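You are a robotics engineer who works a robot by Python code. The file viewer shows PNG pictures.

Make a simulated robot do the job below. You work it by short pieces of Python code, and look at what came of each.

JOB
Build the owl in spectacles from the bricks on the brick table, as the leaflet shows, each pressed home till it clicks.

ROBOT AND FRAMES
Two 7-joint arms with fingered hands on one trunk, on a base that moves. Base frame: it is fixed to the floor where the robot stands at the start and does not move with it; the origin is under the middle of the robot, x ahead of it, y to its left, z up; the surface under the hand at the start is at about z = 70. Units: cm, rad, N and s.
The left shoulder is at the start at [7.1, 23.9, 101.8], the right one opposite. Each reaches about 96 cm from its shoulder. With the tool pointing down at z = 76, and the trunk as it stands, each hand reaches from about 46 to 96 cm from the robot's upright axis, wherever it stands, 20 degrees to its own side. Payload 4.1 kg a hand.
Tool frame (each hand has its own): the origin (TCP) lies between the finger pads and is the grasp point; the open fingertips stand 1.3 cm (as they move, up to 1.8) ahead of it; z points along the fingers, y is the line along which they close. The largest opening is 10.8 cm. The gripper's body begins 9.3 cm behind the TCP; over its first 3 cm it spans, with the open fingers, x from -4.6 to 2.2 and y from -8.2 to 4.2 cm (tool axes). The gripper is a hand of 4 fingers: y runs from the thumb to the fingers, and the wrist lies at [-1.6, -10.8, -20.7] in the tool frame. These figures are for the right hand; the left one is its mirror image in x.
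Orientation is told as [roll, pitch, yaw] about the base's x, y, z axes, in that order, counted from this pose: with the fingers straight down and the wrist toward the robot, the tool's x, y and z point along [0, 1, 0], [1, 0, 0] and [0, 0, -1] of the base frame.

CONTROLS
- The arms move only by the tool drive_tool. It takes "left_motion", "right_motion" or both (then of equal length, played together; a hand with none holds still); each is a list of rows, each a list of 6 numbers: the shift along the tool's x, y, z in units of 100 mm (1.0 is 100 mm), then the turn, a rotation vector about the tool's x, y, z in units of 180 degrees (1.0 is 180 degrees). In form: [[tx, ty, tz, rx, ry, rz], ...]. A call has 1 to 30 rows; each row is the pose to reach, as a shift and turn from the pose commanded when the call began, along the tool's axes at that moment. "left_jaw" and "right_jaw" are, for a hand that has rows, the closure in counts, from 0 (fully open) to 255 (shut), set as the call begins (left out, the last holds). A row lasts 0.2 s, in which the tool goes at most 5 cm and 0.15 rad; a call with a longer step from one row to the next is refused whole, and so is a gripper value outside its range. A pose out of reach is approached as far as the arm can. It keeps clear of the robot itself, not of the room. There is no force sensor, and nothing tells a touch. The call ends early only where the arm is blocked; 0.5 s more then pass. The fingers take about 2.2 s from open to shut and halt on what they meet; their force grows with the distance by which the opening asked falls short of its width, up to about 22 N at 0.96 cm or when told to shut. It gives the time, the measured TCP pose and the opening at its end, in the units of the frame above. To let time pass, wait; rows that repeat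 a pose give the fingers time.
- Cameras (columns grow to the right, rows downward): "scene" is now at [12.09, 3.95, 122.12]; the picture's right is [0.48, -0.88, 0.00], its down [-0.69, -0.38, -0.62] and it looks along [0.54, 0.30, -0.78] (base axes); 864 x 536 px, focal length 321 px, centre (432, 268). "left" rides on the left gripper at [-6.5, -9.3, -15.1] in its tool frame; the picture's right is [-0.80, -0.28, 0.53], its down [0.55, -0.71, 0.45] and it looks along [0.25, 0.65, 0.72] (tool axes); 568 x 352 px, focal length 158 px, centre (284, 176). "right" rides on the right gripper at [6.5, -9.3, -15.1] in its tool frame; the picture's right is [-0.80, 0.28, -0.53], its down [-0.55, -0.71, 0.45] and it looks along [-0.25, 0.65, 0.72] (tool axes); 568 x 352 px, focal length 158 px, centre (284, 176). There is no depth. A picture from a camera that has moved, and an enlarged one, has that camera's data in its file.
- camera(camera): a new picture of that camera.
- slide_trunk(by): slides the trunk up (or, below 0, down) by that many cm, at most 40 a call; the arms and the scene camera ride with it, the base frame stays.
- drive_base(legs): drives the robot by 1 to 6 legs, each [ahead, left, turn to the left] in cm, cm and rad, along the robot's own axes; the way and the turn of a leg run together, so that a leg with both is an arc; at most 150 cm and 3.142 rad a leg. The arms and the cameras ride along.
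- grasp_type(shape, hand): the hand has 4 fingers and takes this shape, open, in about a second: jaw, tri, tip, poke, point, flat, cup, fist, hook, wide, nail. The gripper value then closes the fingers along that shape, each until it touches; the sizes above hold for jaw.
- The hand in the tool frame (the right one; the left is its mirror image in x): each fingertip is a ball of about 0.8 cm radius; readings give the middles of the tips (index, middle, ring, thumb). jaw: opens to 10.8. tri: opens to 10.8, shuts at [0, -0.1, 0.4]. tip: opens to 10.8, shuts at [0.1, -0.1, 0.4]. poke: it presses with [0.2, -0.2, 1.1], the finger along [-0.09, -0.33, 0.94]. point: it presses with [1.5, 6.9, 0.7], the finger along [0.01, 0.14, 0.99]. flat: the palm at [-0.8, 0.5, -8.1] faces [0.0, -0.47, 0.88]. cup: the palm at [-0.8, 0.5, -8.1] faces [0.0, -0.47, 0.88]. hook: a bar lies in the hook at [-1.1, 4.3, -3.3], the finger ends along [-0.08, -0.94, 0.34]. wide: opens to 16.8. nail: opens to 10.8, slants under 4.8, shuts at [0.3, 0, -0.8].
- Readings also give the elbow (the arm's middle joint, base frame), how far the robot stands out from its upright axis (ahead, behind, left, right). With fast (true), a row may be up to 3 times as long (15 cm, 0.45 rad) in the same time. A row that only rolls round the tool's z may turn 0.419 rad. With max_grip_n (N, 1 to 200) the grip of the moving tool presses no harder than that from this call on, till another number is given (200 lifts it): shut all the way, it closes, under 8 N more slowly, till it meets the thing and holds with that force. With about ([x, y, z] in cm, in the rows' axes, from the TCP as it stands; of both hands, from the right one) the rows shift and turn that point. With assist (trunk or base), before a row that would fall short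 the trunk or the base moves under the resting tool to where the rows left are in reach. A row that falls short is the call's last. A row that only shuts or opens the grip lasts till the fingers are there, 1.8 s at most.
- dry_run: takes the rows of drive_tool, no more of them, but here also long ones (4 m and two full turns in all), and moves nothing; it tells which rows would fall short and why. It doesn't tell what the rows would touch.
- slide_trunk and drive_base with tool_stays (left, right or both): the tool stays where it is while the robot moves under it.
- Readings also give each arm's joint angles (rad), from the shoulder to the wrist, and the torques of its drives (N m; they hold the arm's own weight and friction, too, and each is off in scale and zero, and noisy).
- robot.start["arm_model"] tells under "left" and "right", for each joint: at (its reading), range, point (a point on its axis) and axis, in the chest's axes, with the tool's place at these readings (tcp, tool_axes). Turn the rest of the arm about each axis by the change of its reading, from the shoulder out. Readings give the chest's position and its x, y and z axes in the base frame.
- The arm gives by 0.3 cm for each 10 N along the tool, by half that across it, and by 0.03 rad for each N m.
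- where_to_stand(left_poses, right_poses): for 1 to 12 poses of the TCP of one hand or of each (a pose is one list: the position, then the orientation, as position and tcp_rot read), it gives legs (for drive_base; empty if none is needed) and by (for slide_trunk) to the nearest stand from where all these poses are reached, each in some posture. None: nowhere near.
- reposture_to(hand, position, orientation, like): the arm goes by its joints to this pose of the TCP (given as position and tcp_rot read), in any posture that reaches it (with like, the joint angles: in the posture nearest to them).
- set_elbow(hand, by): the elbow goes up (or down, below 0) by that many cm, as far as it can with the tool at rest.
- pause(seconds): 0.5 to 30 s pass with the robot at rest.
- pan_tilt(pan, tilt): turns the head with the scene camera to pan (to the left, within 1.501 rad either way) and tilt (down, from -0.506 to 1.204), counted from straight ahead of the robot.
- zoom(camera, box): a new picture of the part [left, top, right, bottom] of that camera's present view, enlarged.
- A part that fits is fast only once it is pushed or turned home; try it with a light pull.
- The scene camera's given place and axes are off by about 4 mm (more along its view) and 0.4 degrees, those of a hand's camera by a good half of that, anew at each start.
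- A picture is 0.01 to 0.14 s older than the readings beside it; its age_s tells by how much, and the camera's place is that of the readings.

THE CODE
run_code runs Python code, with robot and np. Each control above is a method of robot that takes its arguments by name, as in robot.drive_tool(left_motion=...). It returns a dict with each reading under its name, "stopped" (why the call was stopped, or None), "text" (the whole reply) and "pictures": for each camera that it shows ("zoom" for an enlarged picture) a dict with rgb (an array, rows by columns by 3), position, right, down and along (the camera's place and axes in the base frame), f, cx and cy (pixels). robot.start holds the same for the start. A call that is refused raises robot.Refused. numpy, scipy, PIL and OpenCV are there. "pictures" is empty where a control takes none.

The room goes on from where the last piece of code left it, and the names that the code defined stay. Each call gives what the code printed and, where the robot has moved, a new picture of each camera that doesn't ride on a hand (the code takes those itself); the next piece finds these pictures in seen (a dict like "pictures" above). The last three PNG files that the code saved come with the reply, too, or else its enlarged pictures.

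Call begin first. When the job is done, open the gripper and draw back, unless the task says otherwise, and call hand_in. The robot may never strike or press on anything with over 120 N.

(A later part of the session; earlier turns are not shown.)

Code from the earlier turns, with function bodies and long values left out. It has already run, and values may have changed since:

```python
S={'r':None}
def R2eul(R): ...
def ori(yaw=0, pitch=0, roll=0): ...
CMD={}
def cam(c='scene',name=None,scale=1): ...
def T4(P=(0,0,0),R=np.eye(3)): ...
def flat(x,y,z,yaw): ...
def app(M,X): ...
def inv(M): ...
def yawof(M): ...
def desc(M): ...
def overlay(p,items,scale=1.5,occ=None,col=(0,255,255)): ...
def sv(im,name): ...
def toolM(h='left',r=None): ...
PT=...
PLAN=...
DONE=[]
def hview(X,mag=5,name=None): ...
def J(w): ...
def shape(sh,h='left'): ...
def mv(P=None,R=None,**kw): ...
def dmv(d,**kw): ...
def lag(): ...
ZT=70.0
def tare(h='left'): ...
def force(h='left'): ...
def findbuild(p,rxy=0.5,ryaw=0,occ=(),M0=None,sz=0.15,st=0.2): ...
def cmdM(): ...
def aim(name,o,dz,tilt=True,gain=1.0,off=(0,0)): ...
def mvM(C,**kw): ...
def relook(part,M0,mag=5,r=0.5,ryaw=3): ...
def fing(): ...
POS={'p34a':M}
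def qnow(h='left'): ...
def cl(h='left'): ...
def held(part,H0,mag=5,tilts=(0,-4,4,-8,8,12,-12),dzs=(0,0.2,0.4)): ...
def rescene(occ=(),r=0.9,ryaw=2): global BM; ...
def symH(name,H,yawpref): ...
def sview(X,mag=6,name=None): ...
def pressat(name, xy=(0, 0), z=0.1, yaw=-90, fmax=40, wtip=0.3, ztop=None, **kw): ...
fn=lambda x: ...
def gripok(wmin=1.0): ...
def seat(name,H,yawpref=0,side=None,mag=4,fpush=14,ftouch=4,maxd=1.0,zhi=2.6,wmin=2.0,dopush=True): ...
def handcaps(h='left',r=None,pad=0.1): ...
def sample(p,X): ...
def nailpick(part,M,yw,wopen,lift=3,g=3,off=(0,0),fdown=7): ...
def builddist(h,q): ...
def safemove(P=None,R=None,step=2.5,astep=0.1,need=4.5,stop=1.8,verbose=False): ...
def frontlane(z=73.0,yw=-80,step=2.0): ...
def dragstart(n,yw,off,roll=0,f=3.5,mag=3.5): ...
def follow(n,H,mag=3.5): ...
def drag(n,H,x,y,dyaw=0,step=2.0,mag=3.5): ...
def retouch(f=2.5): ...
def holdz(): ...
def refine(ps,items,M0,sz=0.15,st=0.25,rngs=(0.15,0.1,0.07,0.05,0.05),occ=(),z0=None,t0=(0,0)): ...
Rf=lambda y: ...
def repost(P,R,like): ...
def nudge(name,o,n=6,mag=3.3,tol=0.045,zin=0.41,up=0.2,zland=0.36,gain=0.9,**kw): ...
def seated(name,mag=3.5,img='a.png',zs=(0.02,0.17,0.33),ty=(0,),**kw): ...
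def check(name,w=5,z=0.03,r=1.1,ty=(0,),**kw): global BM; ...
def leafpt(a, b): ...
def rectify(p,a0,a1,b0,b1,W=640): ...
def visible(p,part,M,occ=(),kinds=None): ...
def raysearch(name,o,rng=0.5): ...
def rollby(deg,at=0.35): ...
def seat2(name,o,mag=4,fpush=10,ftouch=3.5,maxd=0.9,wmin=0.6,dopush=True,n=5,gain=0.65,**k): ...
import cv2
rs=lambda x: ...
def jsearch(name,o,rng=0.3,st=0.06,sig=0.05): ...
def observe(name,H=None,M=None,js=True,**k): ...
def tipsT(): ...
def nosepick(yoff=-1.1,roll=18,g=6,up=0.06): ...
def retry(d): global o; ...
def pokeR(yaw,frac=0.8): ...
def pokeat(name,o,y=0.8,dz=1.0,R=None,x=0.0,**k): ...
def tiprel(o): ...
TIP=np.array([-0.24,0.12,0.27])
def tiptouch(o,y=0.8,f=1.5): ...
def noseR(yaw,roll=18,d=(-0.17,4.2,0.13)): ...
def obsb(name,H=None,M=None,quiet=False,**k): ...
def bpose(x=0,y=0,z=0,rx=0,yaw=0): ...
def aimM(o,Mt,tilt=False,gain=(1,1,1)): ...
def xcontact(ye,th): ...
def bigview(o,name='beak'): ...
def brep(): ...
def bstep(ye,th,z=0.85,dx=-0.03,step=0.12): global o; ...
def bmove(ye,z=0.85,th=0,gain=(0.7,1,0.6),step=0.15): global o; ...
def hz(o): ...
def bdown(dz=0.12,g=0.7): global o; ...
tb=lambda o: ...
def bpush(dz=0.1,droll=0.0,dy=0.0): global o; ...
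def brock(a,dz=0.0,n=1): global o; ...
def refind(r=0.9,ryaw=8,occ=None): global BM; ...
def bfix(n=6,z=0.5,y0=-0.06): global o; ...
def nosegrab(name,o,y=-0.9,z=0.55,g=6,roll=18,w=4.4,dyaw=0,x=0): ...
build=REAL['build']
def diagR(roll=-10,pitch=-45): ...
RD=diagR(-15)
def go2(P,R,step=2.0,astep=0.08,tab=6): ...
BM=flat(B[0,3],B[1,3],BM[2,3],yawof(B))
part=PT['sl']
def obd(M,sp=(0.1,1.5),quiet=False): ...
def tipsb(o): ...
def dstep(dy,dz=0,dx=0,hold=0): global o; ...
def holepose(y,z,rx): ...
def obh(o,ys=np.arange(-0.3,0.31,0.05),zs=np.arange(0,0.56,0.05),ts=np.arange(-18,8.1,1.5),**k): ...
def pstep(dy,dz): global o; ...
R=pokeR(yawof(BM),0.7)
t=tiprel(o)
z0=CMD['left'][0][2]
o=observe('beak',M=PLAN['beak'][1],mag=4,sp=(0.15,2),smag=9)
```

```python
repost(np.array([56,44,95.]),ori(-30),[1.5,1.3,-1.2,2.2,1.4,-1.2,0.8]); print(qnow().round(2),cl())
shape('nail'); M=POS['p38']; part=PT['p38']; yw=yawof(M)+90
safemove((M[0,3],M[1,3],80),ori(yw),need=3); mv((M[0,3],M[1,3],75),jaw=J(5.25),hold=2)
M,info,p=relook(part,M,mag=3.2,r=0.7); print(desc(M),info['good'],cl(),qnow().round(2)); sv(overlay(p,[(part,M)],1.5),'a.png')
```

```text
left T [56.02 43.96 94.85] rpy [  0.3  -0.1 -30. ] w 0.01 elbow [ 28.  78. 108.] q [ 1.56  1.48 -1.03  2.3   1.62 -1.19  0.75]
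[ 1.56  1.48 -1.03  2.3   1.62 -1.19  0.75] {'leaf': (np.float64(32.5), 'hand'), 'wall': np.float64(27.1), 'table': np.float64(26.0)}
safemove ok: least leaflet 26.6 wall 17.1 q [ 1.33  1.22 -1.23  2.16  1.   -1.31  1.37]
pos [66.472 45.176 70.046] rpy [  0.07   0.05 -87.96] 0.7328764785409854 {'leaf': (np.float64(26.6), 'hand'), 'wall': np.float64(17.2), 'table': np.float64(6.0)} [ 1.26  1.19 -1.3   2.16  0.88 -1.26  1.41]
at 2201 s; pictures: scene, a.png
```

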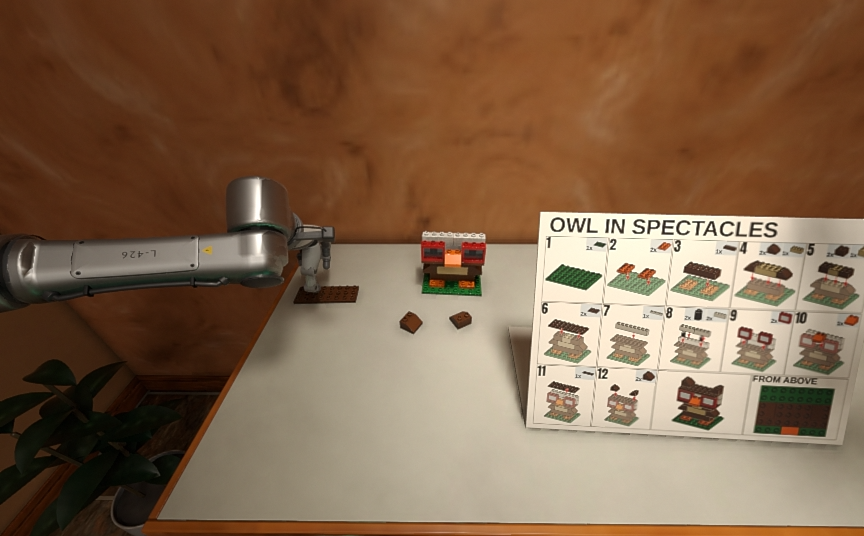

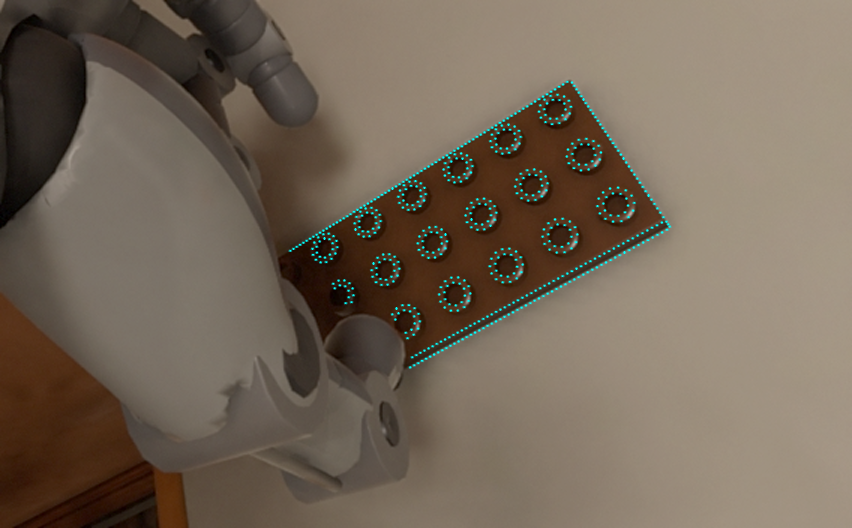

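```python
print(np.array(S['r']['left_fingertips']).round(2))
tx=np.array(S['r']['left_fingertips'])[[0,3],0].mean(); print(tx)
M=flat(M[0,3],M[1,3],ZT,yawof(M)); POS['p38']=M
H=nailpick(part,M,yawof(M)+90,wopen=5.25,g=2.5,off=(0,-tx)); print(np.array(S['r']['left_fingertips']).round(2), desc(toolM()@H))
```

```text
[[-0.05  3.63 -0.35]
 [ 0.94 -0.35 -5.06]
 [ 2.74 -0.76 -5.95]
 [ 0.32 -3.5  -0.53]]
0.135
{'leaf': (np.float64(26.4), 'hand'), 'wall': np.float64(17.1), 'table': np.float64(2.8)}
down [66.52 45.04 69.64] [ 0.2 -0.6  6. ] w 4.42 idx [-0.1   2.94 -0.83] th [ 0.1  -2.97 -0.85]
shut [-0.6 -0.2  6.4] w 4.25 idx [-0.07  2.82 -0.84] th [ 0.13 -2.95 -1.02]
H pos [ 0.222 -0.022  0.013] rpy [ 180.     -0.48 -179.73] 0.77
lifted w 3.98 idx [-0.1   2.74 -0.83] th [ 0.1  -2.8  -0.88]
H pos [0.266 0.09  0.391] rpy [ 178.67   -7.25 -179.37] 0.83
[[-0.1   2.74 -0.83]
 [ 0.94 -0.42 -5.93]
 [ 2.73 -0.61 -6.69]
 [ 0.1  -2.8  -0.88]] pos [66.466 45.252 70.858] rpy [ -1.5    7.07 -88.53]
at 2211 s; pictures: scene, a.png
```

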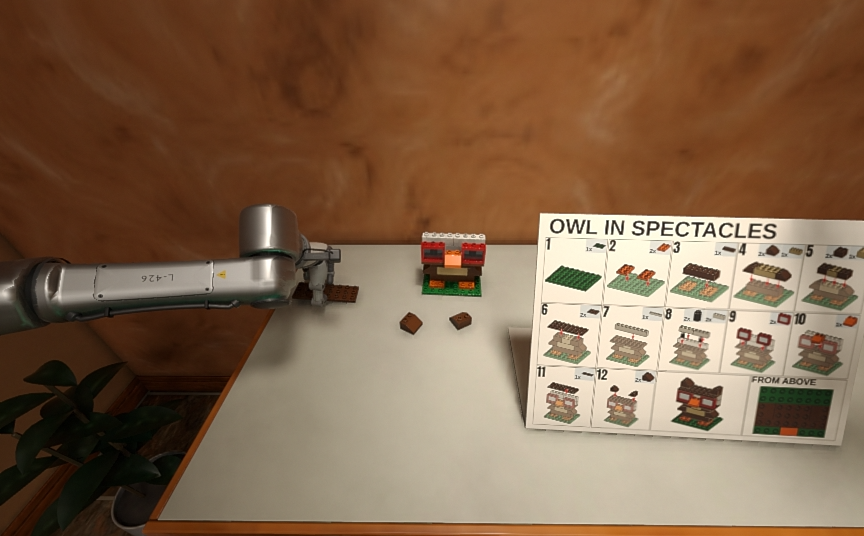

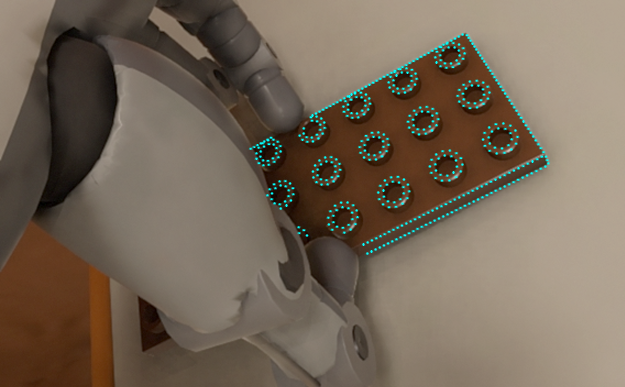

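```python
def levelH(H,dz=0):
    Mw=toolM()@H; Rd=flat(0,0,0,yawof(Mw))[:3,:3]@Mw[:3,:3].T; c=Mw[:3,3]
    mvM(T4(c+[0,0,dz],Rd)@T4(-c)@cmdM(),step=0.4,astep=0.04,hold=1)
for k in range(3):
    levelH(H,0.3 if k<2 else 0); mv(hold=6); H,Mw,p,info=held(part,H,mag=3.5,tilts=(0,-3,3,-6,6),dzs=(0,)); print(fing(),'H',desc(H),'world',desc(Mw),round(info['good'],2)); gripok(3.3)
sv(overlay(p,[(part,Mw)],1.1),'a.png')
```

```text
w 3.97 idx [-0.12  2.73 -0.77] th [ 0.1  -2.8  -0.88] H pos [0.299 0.046 0.409] rpy [ 179.5   -11.18 -179.21] world pos [66.318 45.268 71.238] rpy [  0.75   3.98 -88.69] 0.75
w 3.97 idx [-0.12  2.73 -0.77] th [ 0.1  -2.8  -0.88] H pos [0.301 0.053 0.421] rpy [ 179.55  -11.17 -179.22] world pos [66.305 45.252 71.419] rpy [  0.1    0.01 -88.71] 0.78
w 3.97 idx [-0.12  2.73 -0.77] th [ 0.1  -2.8  -0.88] H pos [0.301 0.056 0.427] rpy [ 179.57  -11.13 -179.21] world pos [66.311 45.261 71.413] rpy [  0.13  -0.04 -88.72] 0.77
at 2219 s; pictures: scene, a.png
```

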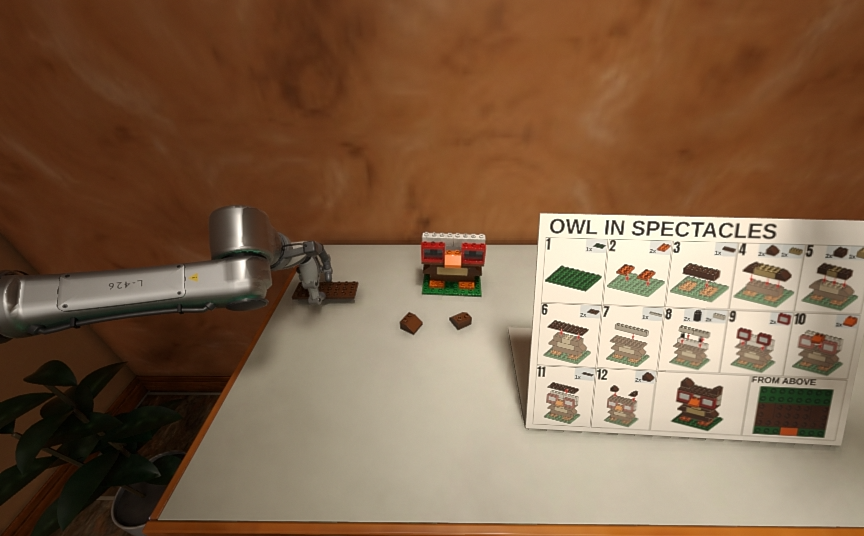

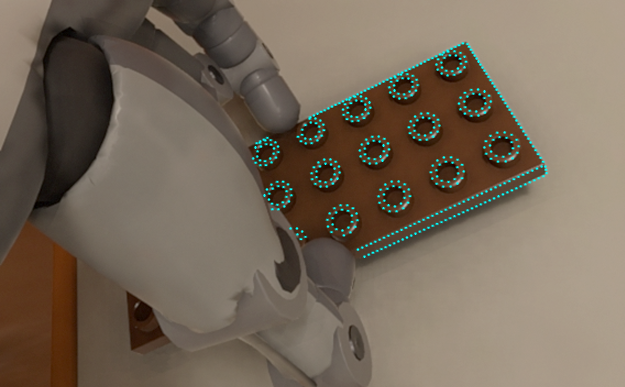

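```python
H=symH('top',H,0); C=BM@T4((0,0,1.6))@PLAN['top'][1]@inv(H); print(desc(C),np.degrees(R2eul(C[:3,:3])))
mv((C[0,3]+1.0,35.5,CMD['left'][0][2]),C[:3,:3],step=1.0,astep=0.04); gripok(3.3)
mv((C[0,3]+1.0,35.0,C[2,3]+0.3),step=1.0); gripok(3.3)
safemove(C[:3,3],C[:3,:3],step=1.2,need=3.5); gripok(3.3); mv(hold=1)
rescene(occ=[(part,toolM()@H)]); kp=dict(mag=3.3,smag=7)
o=observe('top',H,**kp); print(desc(o['H']),fing(),cl())
```

```text
pos [70.601 18.476 83.597] rpy [179.72  11.13  86.99] [-11.135  -0.274  -2.956]
safemove ok: least leaflet 7.0 wall 12.0 q [ 1.54  0.67 -1.25  1.83  1.03 -1.32  1.56]
build [ 71.44  18.68  70.61   0.27  -0.03 -93.3 ] 0.64 scene off [ 0.19 -0.3   0.46] 0.79
top err [ 0.02 -0.05  1.77 -1.07  0.11  0.01] fit 0.71 ['0.83/501', '0.90/668'] B [ 71.43  18.65  70.61 -93.72]
pos [0.3   0.026 0.385] rpy [ 178.9   -11.14 -179.08] w 3.97 idx [-0.12  2.73 -0.77] th [ 0.1  -2.8  -0.88] {'leaf': (np.float64(7.0), 'hand'), 'wall': np.float64(12.9), 'table': np.float64(14.2)}
at 2235 s; pictures: scene, a.png
```

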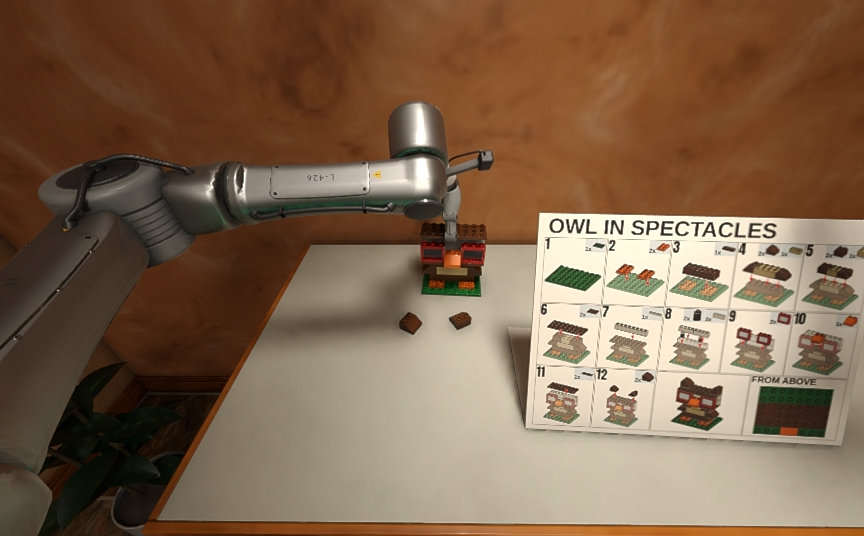

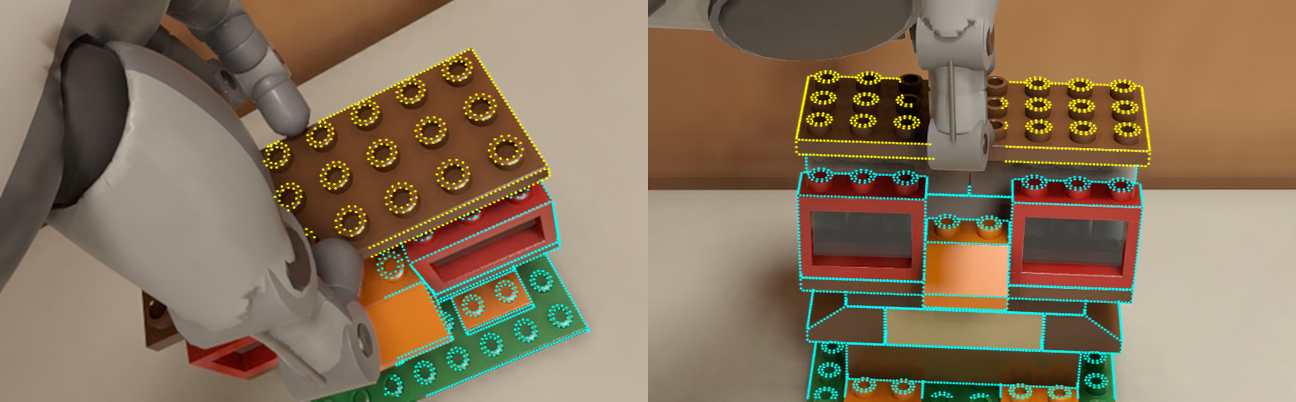

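```python
mvM(aim('top',o,0.85,gain=0.8),step=0.4,astep=0.03,hold=1); o=observe('top',o['H'],**kp)
for k in range(3):
    e=o['e']
    if np.abs(e[:2]).max()<0.04 and abs(e[5])<0.3 and e[2]<0.7: break
    mvM(aim('top',o,0.6,gain=0.7,tilt=(np.abs(e[3:5]).max()>0.6)),step=0.2,astep=0.03,hold=1); o=observe('top',o['H'],**kp)
tare(); mvM(aim('top',o,0.36,gain=0.6,tilt=False),step=0.12); print(force().round(1),fing()); o=observe('top',o['H'],**kp)
```

```text
top err [-0.05  0.01  0.82 -0.07  0.1  -0.41] fit 0.77 ['0.86/503', '0.87/664'] B [ 71.43  18.63  70.73 -93.66]
top err [ 0.01  0.05  0.51 -1.5   0.32  0.22] fit 0.78 ['0.87/508', '0.85/657'] B [ 71.35  18.5   70.61 -93.7 ]
top err [-0.04  0.12  0.65  0.15  1.89  0.23] fit 0.76 ['0.88/508', '0.82/611'] B [ 71.53  18.59  70.65 -93.64]
top err [ 0.02  0.05  0.67  0.49  0.04 -0.32] fit 0.78 ['0.88/502', '0.83/629'] B [ 71.4   18.42  70.63 -93.65]
[-1.3  1.4  3.6] w 3.95 idx [-0.09  2.76 -0.79] th [ 0.1  -2.8  -0.88]
top err [ 0.06  0.02  0.44  0.85  0.29 -0.43] fit 0.77 ['0.85/508', '0.84/615'] B [ 71.36  18.58  70.65 -93.69]
at 2239 s; pictures: scene, a.png
```

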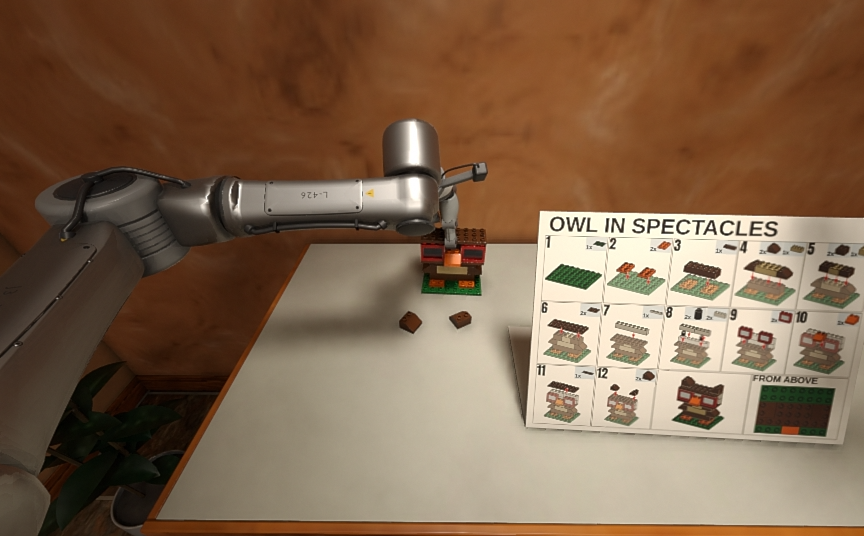

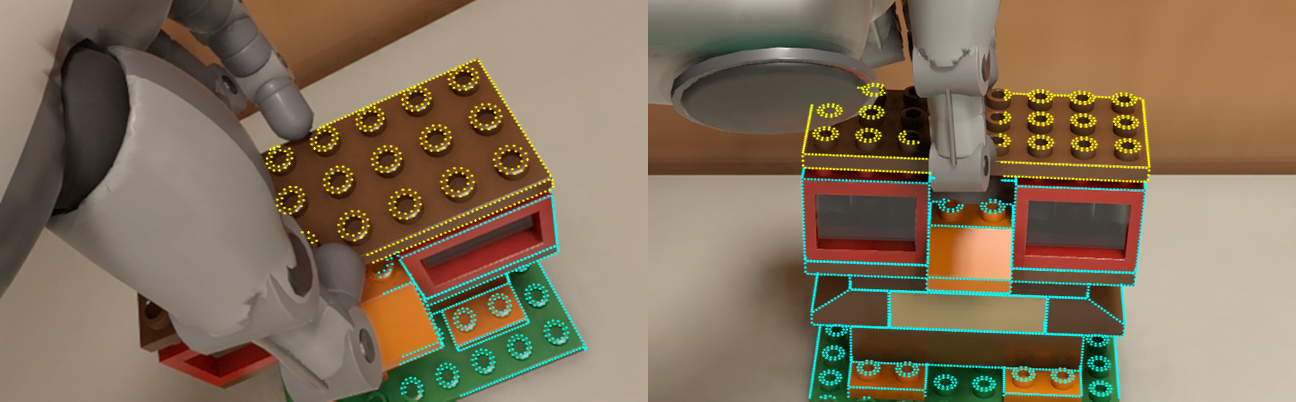

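```python
o=nudge('top',o,n=6,mag=3.3,zin=0.39,up=0.18,gain=0.7,smag=7); print(o['ok'],fing())
```

```text
nudge [-1.2 -0.   3.8] w 3.96 idx [-0.12  2.79 -0.85] th [ 0.1  -2.8  -0.88]
top err [ 0.01 -0.08  0.42  0.83  0.3  -0.02] fit 0.78 ['0.87/513', '0.81/608'] B [ 71.48  18.54  70.62 -93.76]
  nudge [-2.   2.1  5.3] w 3.97 idx [-0.12  2.79 -0.85] th [ 0.1  -2.8  -0.88]
top err [ 0.01 -0.08  0.42  0.88  0.25 -0.05] fit 0.78 ['0.87/513', '0.83/602'] B [ 71.64  18.52  70.75 -93.7 ]
  nudge [-0.2  0.6  5.8] w 4.01 idx [-0.12  2.79 -0.85] th [ 0.1  -2.8  -0.88]
top err [ 0.01 -0.07  0.41  0.73  0.24 -0.08] fit 0.79 ['0.88/511', '0.84/600'] B [ 71.6   18.65  70.72 -93.68]
  nudge [-0.5 -0.3  5. ] w 3.99 idx [-0.12  2.79 -0.85] th [ 0.1  -2.8  -0.88]
top err [ 0.   -0.08  0.42  0.78  0.21 -0.03] fit 0.8 ['0.87/513', '0.83/594'] B [ 71.61  18.54  70.64 -93.74]
  nudge [-1.1  0.4  7.6] w 4.02 idx [-0.12  2.79 -0.85] th [ 0.1  -2.8  -0.88]
top err [ 0.01 -0.08  0.41  0.72  0.18 -0.05] fit 0.78 ['0.87/511', '0.82/598'] B [ 71.6   18.57  70.65 -93.78]
  nudge [-2.8  2.2  7.4] w 4.03 idx [-0.08  2.66 -0.89] th [ 0.13 -2.88 -0.85]
top err [ 0.01 -0.08  0.41  0.68  0.17 -0.06] fit 0.78 ['0.87/509', '0.83/589'] B [ 71.69  18.6   70.61 -93.89]
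False w 4.03 idx [-0.08  2.66 -0.89] th [ 0.13 -2.88 -0.85]
at 2246 s; pictures: scene, a.png
```

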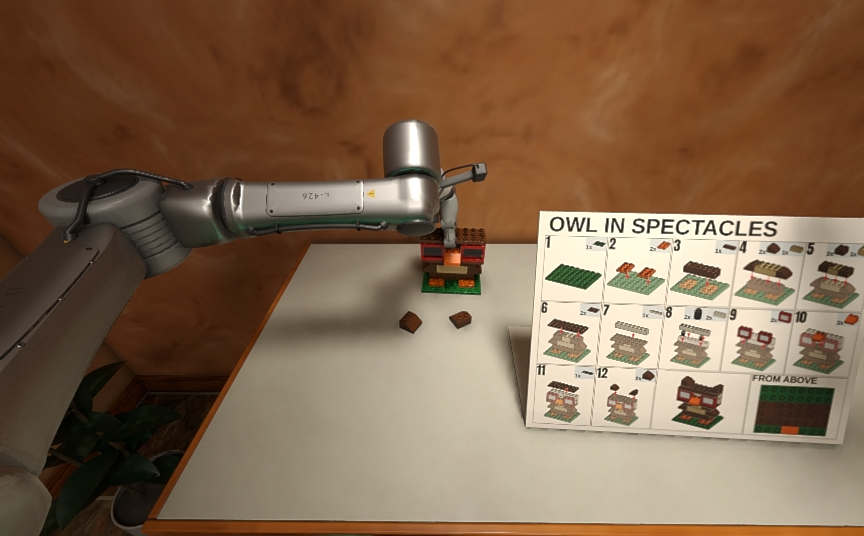

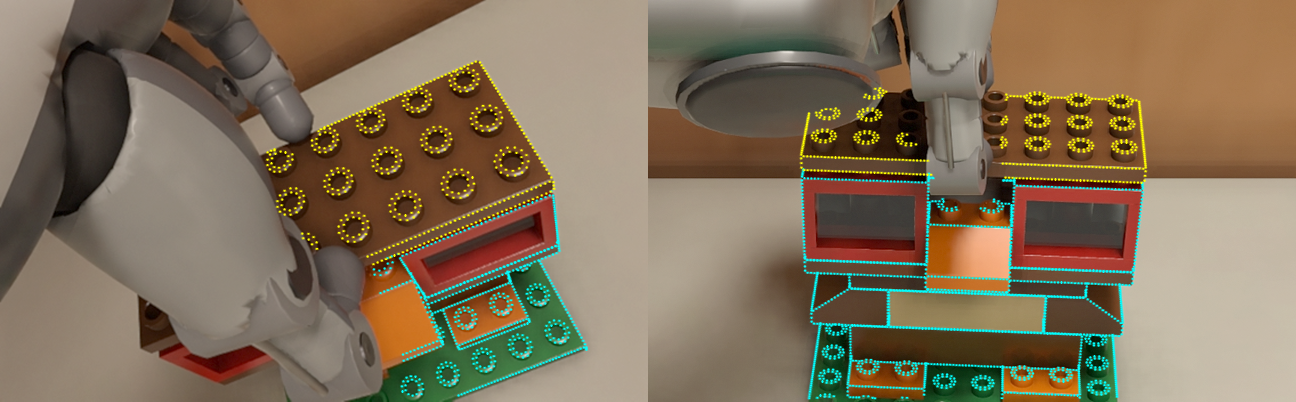

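```python
dmv((0,0,0.65),step=0.2,hold=1); o=observe('top',o['H'],**kp); print(force().round(1),desc(o['H']))
def tfix(y0=-0.025,n=6,z=0.55):
    global o
    for k in range(n):
        e=o['e']
        if abs(e[0])<0.035 and abs(e[1]-y0)<0.03 and abs(e[5])<0.3 and e[2]<z+0.1: return True
        mvM(aim('top',o,e[2]+0.7*(z-e[2]),gain=0.6,off=(0,y0),tilt=False),step=0.2,astep=0.03,hold=1); o=observe('top',o['H'],**kp)
    return False
if tfix():
    tare(); dmv((0,0,0.34-o['e'][2]),step=0.25); print(force().round(1)); o=observe('top',o['H'],**kp)
```

```text
(joint search moved [-0.06  0.   -0.3 ] )
top err [ 0.   -0.2   0.48  0.36  0.09 -0.17] fit 0.69 ['0.43/502', '0.83/617'] B [ 71.99  18.63  70.6  -93.83]
[-1.3  0.8 -1.5] pos [0.413 0.012 0.509] rpy [ 178.45  -14.07 -177.98]
  (joint search moved [ 0.06  0.24 -0.3 ] )
top err [ 0.01 -0.09  0.45  0.59 -0.71 -0.15] fit 0.54 ['0.47/501', '0.47/629'] B [ 71.93  18.73  70.76 -93.78]
  (joint search moved [ 0.    0.06 -0.18] )
top err [-0.01 -0.12  0.59 -0.6   2.29  0.01] fit 0.65 ['0.65/506', '0.40/656'] B [ 71.86  18.85  70.68 -91.92]
top err [-0.01 -0.12  0.6   0.47  2.25  0.2 ] fit 0.69 ['0.75/430', '0.39/653'] B [ 71.81  18.78  70.71 -92.31]
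top err [-0.   -0.09  0.5   0.38  1.37  0.  ] fit 0.69 ['0.79/420', '0.50/680'] B [ 71.89  18.65  70.58 -91.86]
top err [-0.   -0.07  0.4   0.57  0.16 -0.11] fit 0.79 ['0.86/381', '0.84/743'] B [ 71.88  18.58  70.69 -91.89]
top err [-0.   -0.06  0.38  0.51  0.12 -0.16] fit 0.78 ['0.85/382', '0.84/736'] B [ 71.8   18.63  70.64 -91.86]
at 2252 s; pictures: scene, a.png
```

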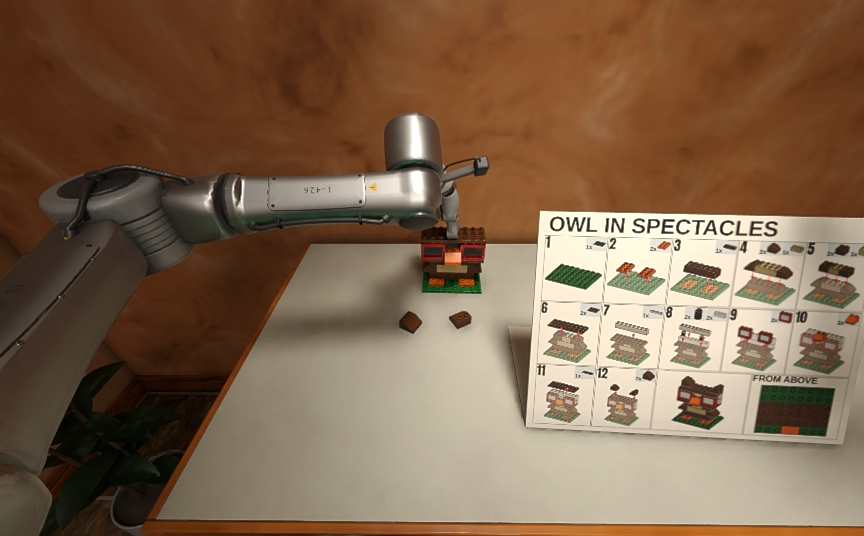

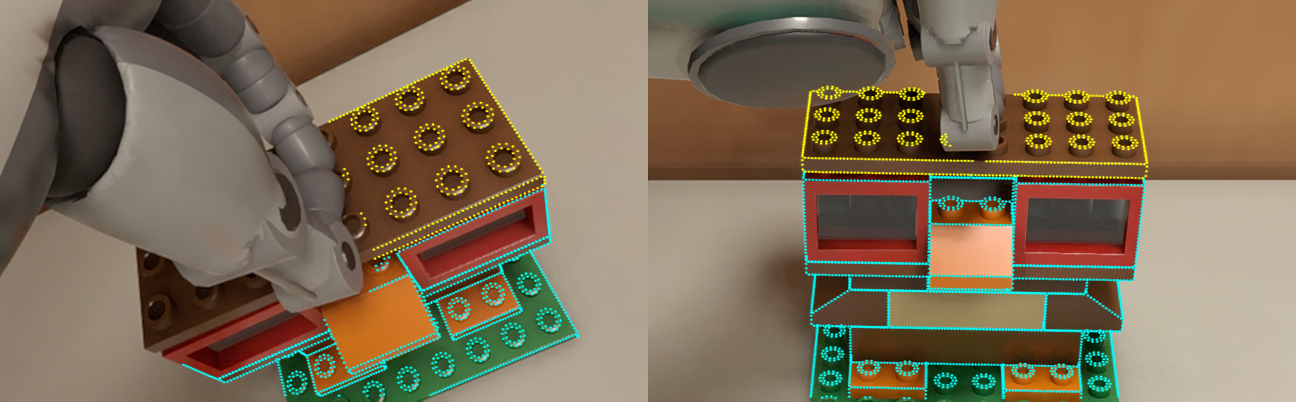

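```python
print(fing(),force().round(1))
dmv((0,0,3.0),step=0.8); shape('tip'); mv(jaw=J(3),hold=3)
safemove(CMD['left'][0]+[0,1,1.5],ori(-90),need=3.5); mv(hold=1)
refind(r=0.6,ryaw=2,occ=[(part,BM@T4((0,0,0.38))@PLAN['top'][1])])
o=observe('top',M=o['Mr'],sp=(0.15,2),**kp)
```

```text
w 0.00 idx [-0.37  0.4  -0.68] th [-0.16 -1.   -0.83] [-1.4  0.8  1.7]
safemove ok: least leaflet 8.6 wall 7.3 q [ 1.56  0.59 -0.99  1.32  1.9  -1.3  -0.52]
build pos [71.778 18.543 70.618] rpy [  0.2   -0.06 -91.66] 0.53
top err [-0.02 -0.1   0.4   0.76 -0.12 -0.22] fit 0.73 ['0.74/807', '0.93/887'] B [ 71.78  18.53  70.58 -91.79]
at 2267 s; pictures: scene, a.png
```

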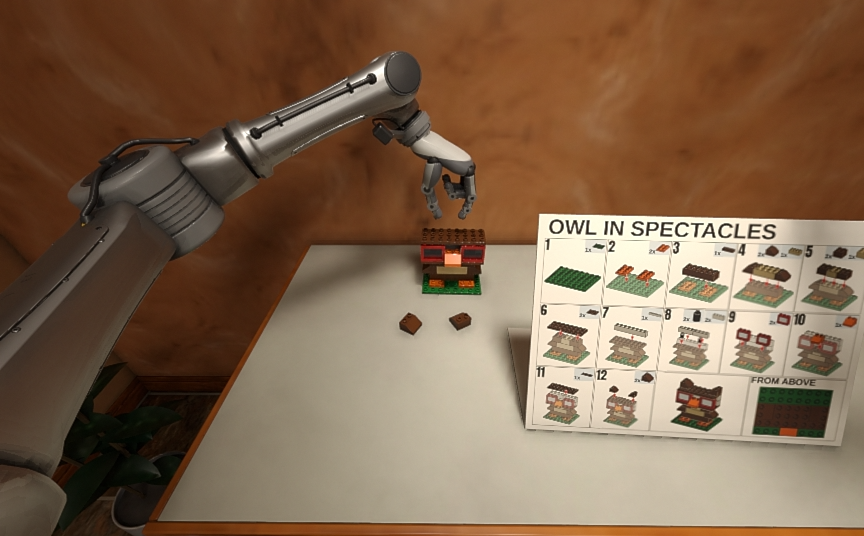

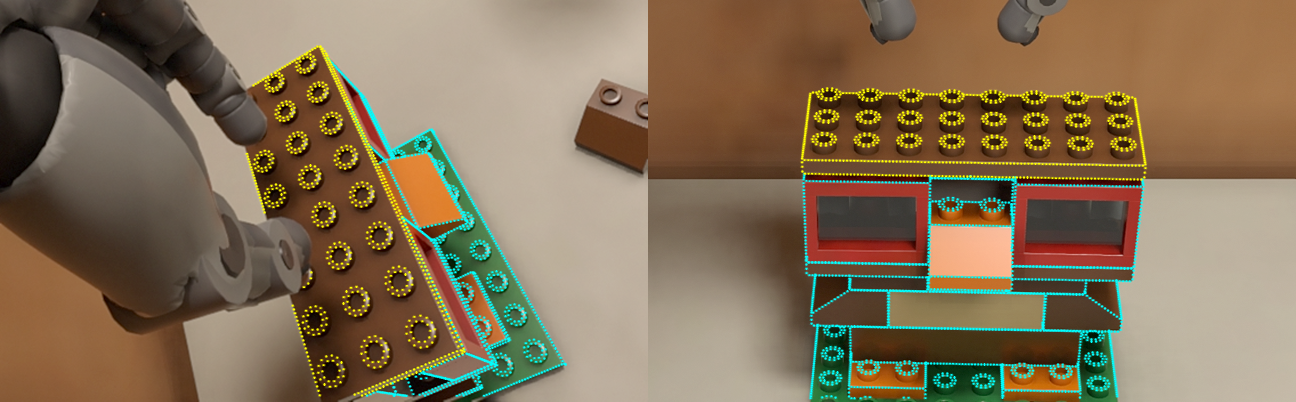

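```python
Mtop=o['Mr'].copy()
safemove((73,32,87),ori(-85),need=3); safemove((74,33,81),ori(-85),need=3); mv(hold=1); print(cl())
p=hview(app(BM,(-6.4,-0.8,10.3)),6); B,i=findbuild(hview(app(BM,(-4,-0.8,7)),3.2),0.4,1,occ=[(part,BM@Mtop)]); print(desc(B),i['good'])
its=[(q_,B@m) for q_,m in build()]+[(part,B@Mtop,(255,255,0))]
sv(overlay(p,its,2.2),'a.png'); sv(cv2.resize(np.asarray(p['rgb']),None,fx=2.2,fy=2.2,interpolation=cv2.INTER_CUBIC),'b.png')
```

```text
safemove ok: least leaflet 16.8 wall 6.7 q [ 1.48  0.8  -0.95  1.36  1.94 -1.35 -0.6 ]
safemove ok: least leaflet 25.4 wall 5.9 q [ 1.4   0.78 -0.99  1.36  1.91 -1.28 -0.66]
{'leaf': (np.float64(26.4), 'hand'), 'wall': np.float64(5.9), 'table': np.float64(12.2)}
pos [71.887 18.462 70.601] rpy [  0.26   0.32 -91.57] 0.45765345016644066
at 2274 s; pictures: scene, a.png, b.png
```

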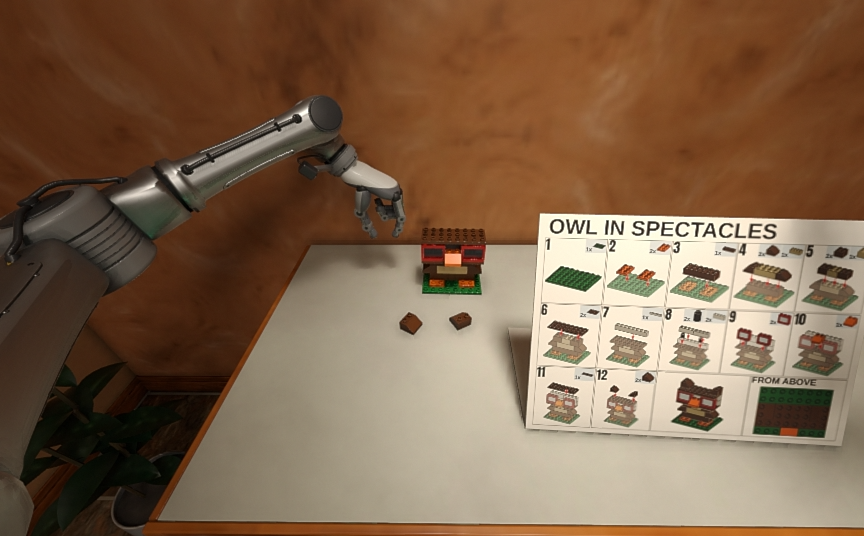

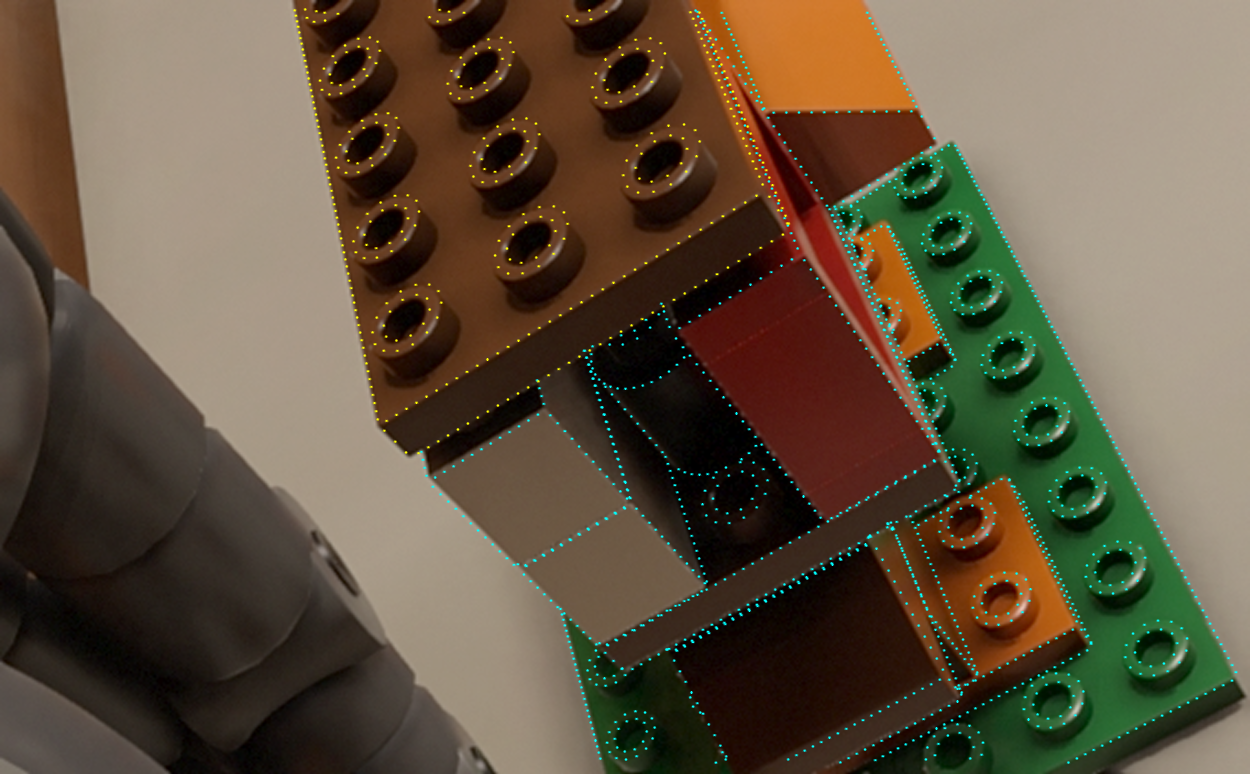

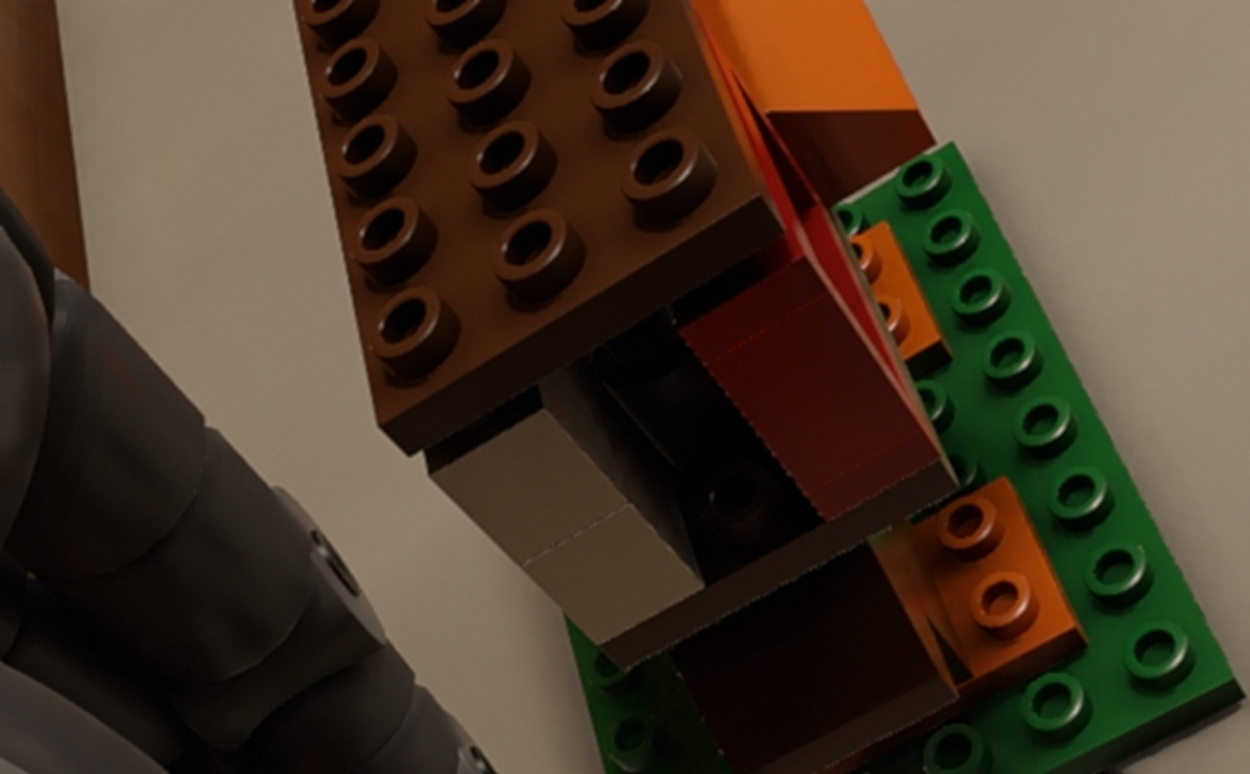

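```python
safemove((73,31,88),ori(-88),need=3)
BM=flat(B[0,3],B[1,3],BM[2,3],yawof(B))
pressat('top',(0,0),z=0.4,yaw=-90,fmax=18,wtip=3.1,lean=(0.15,0))
mv(jaw=J(5),hold=3); refind(r=0.6,ryaw=2,occ=[(part,BM@Mtop)]); o=observe('top',M=T4((0,0.04,-0.05))@Mtop,sp=(0.15,2),**kp)
```

```text
safemove ok: least leaflet 24.9 wall 5.9 q [ 1.52  0.77 -0.96  1.31  1.98 -1.39 -0.65]
press -0.3/0.20/4(0,0) -0.9/0.14/16(0,-1)
build pos [71.864 18.589 70.72 ] rpy [  0.05   0.16 -91.39] 0.47
top err [-0.01 -0.1   0.37  0.73  0.14 -0.19] fit 0.73 ['0.76/834', '0.93/886'] B [ 71.86  18.55  70.75 -91.88]
at 2284 s; pictures: scene, a.png
```

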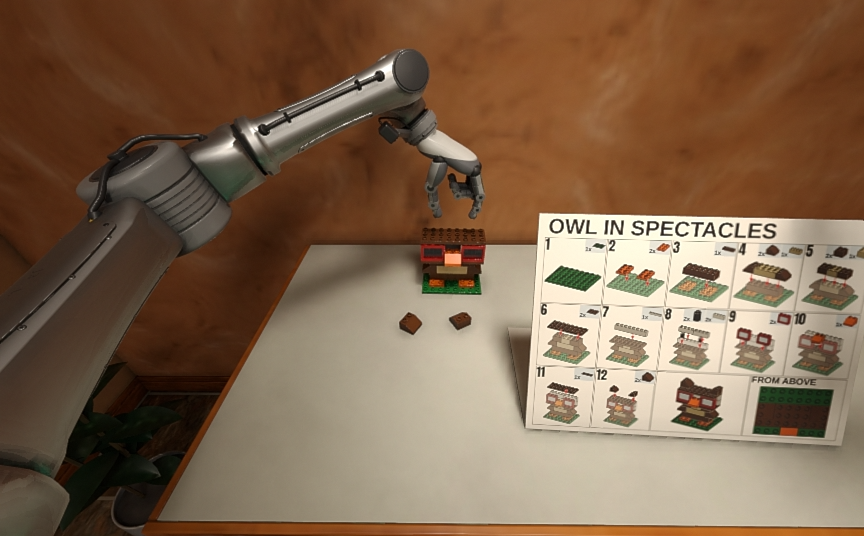

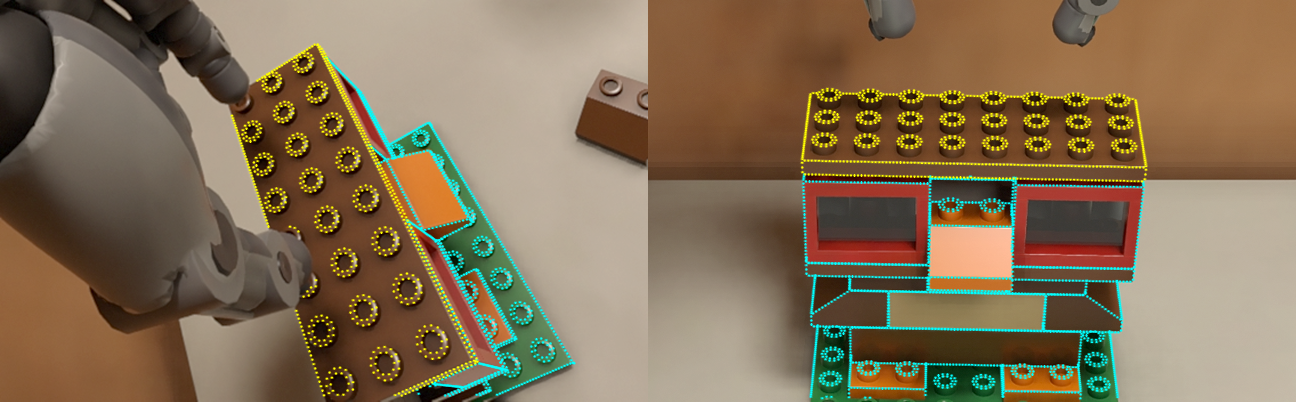

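```python
import inspect
print(CMD['left'], fing())
p=sview(app(BM,(0,0,7)),5,'a.png')
p=hview(app(BM,(0,0,9)),2.5,'b.png')
p=cam('scene'); sv(p['rgb'],'c.png')
```

```text
(array([71.169, 18.579, 87.26 ]), array([[ 1.   , -0.027, -0.   ],
       [-0.027, -1.   ,  0.   ],
       [ 0.   ,  0.   , -1.   ]])) w 4.63 idx [0.1  3.26 0.56] th [ 0.32 -3.26  0.23]
at 2284 s; pictures: a.png, b.png, c.png
```

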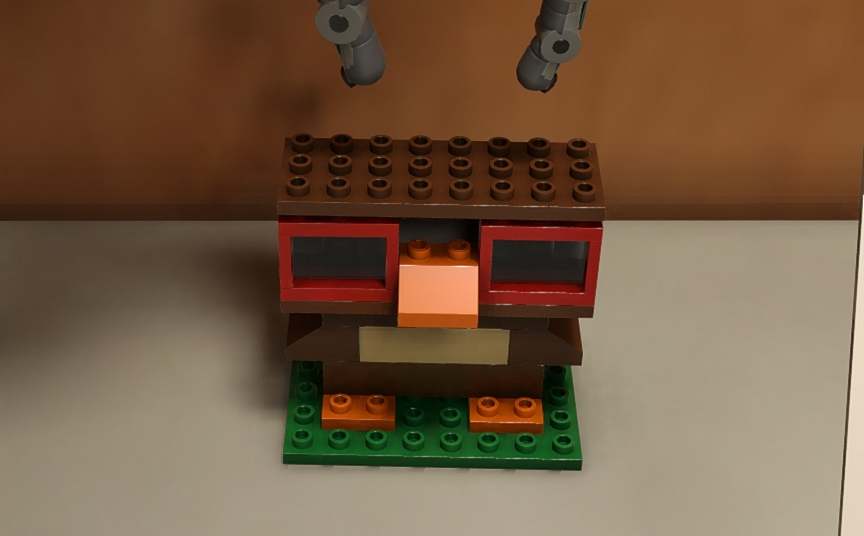

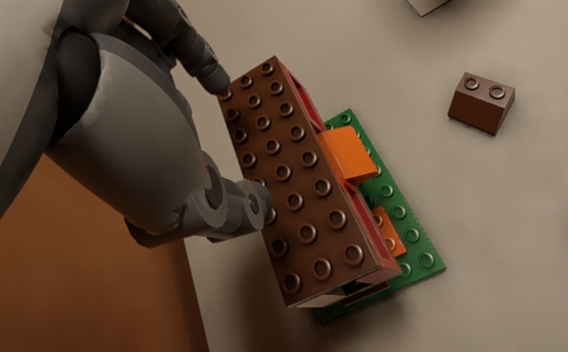

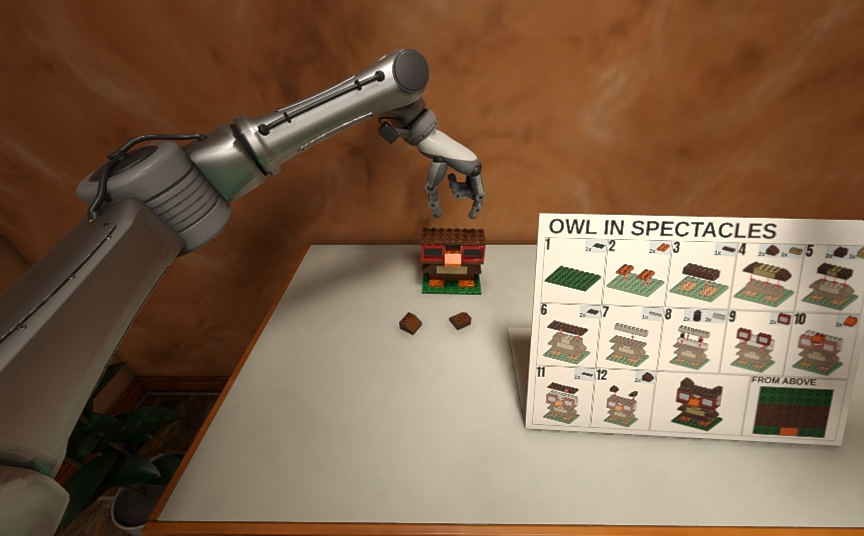

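```python
pressat('top',(0,0.8),z=0.35,yaw=-90,fmax=32,wtip=1.3,lean=(0.08,0))
mv(jaw=J(5),hold=4)
refind(0.9,4,occ=[(PT['p38'],BM@o['Mr'])])
o=seated('top',**kp)
print(fing())
```

```text
press -0.3/-0.03/0(0,0) -0.9/-0.25/11(-1,-3) -1.5/-0.26/21(2,-3) -2.0/-0.26/31(-1,-1)
build pos [71.917 18.73  70.744] rpy [ -0.02   0.06 -91.39] 0.48
  (joint search moved [ 0.   -0.06  0.18] )
top err [-0.01 -0.09  0.33  0.46 -0.06 -0.21] fit 0.71 ['0.72/872', '0.92/886'] B [ 71.92  18.72  70.72 -91.55]
w 4.77 idx [0.   3.33 0.49] th [ 0.3  -3.28  0.27]
at 2295 s; pictures: scene, a.png
```

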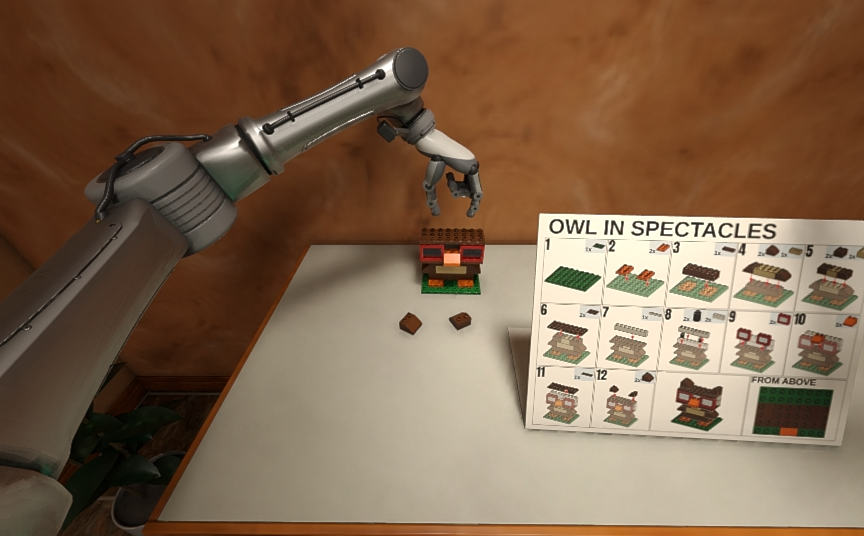

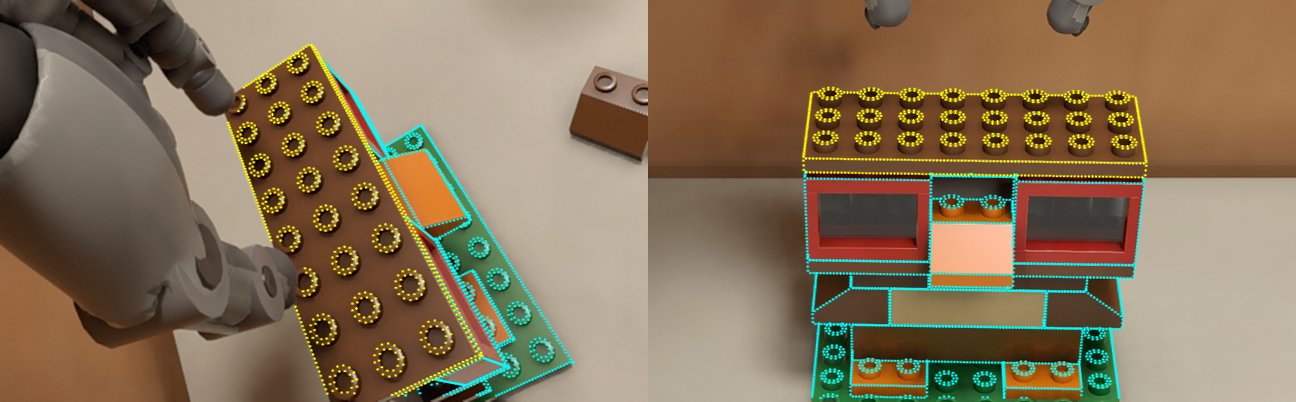

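```python
pressat('top',(-4.0,0.8),z=0.33,yaw=-90,fmax=36,wtip=0.3,lean=(0.08,0))
P=app(BM,(0,-0.8,0)); mv((P[0],P[1],87.3),jaw=J(5),hold=4)
refind(0.9,4,occ=[(PT['p38'],BM@o['Mr'])])
o=seated('top',ty=(-2,-1,0,1,2),**kp)
print(fing())
```

```text
press -0.3/-0.12/-1(1,-1) -0.9/-0.19/8(1,-2) -1.5/-0.31/20(1,-3) -2.1/-0.64/25(1,-4) -2.6/-0.67/36(-4,-3)
build pos [71.923 18.72  70.652] rpy [  0.14   0.07 -91.77] 0.49
top err [-0.01 -0.09  0.23  0.71 -1.88 -0.21] fit 0.74 ['0.74/844', '0.94/886'] B [ 71.92  18.71  70.64 -91.8 ]
w 4.62 idx [0.06 3.34 0.53] th [ 0.35 -3.27  0.26]
at 2306 s; pictures: scene, a.png
```

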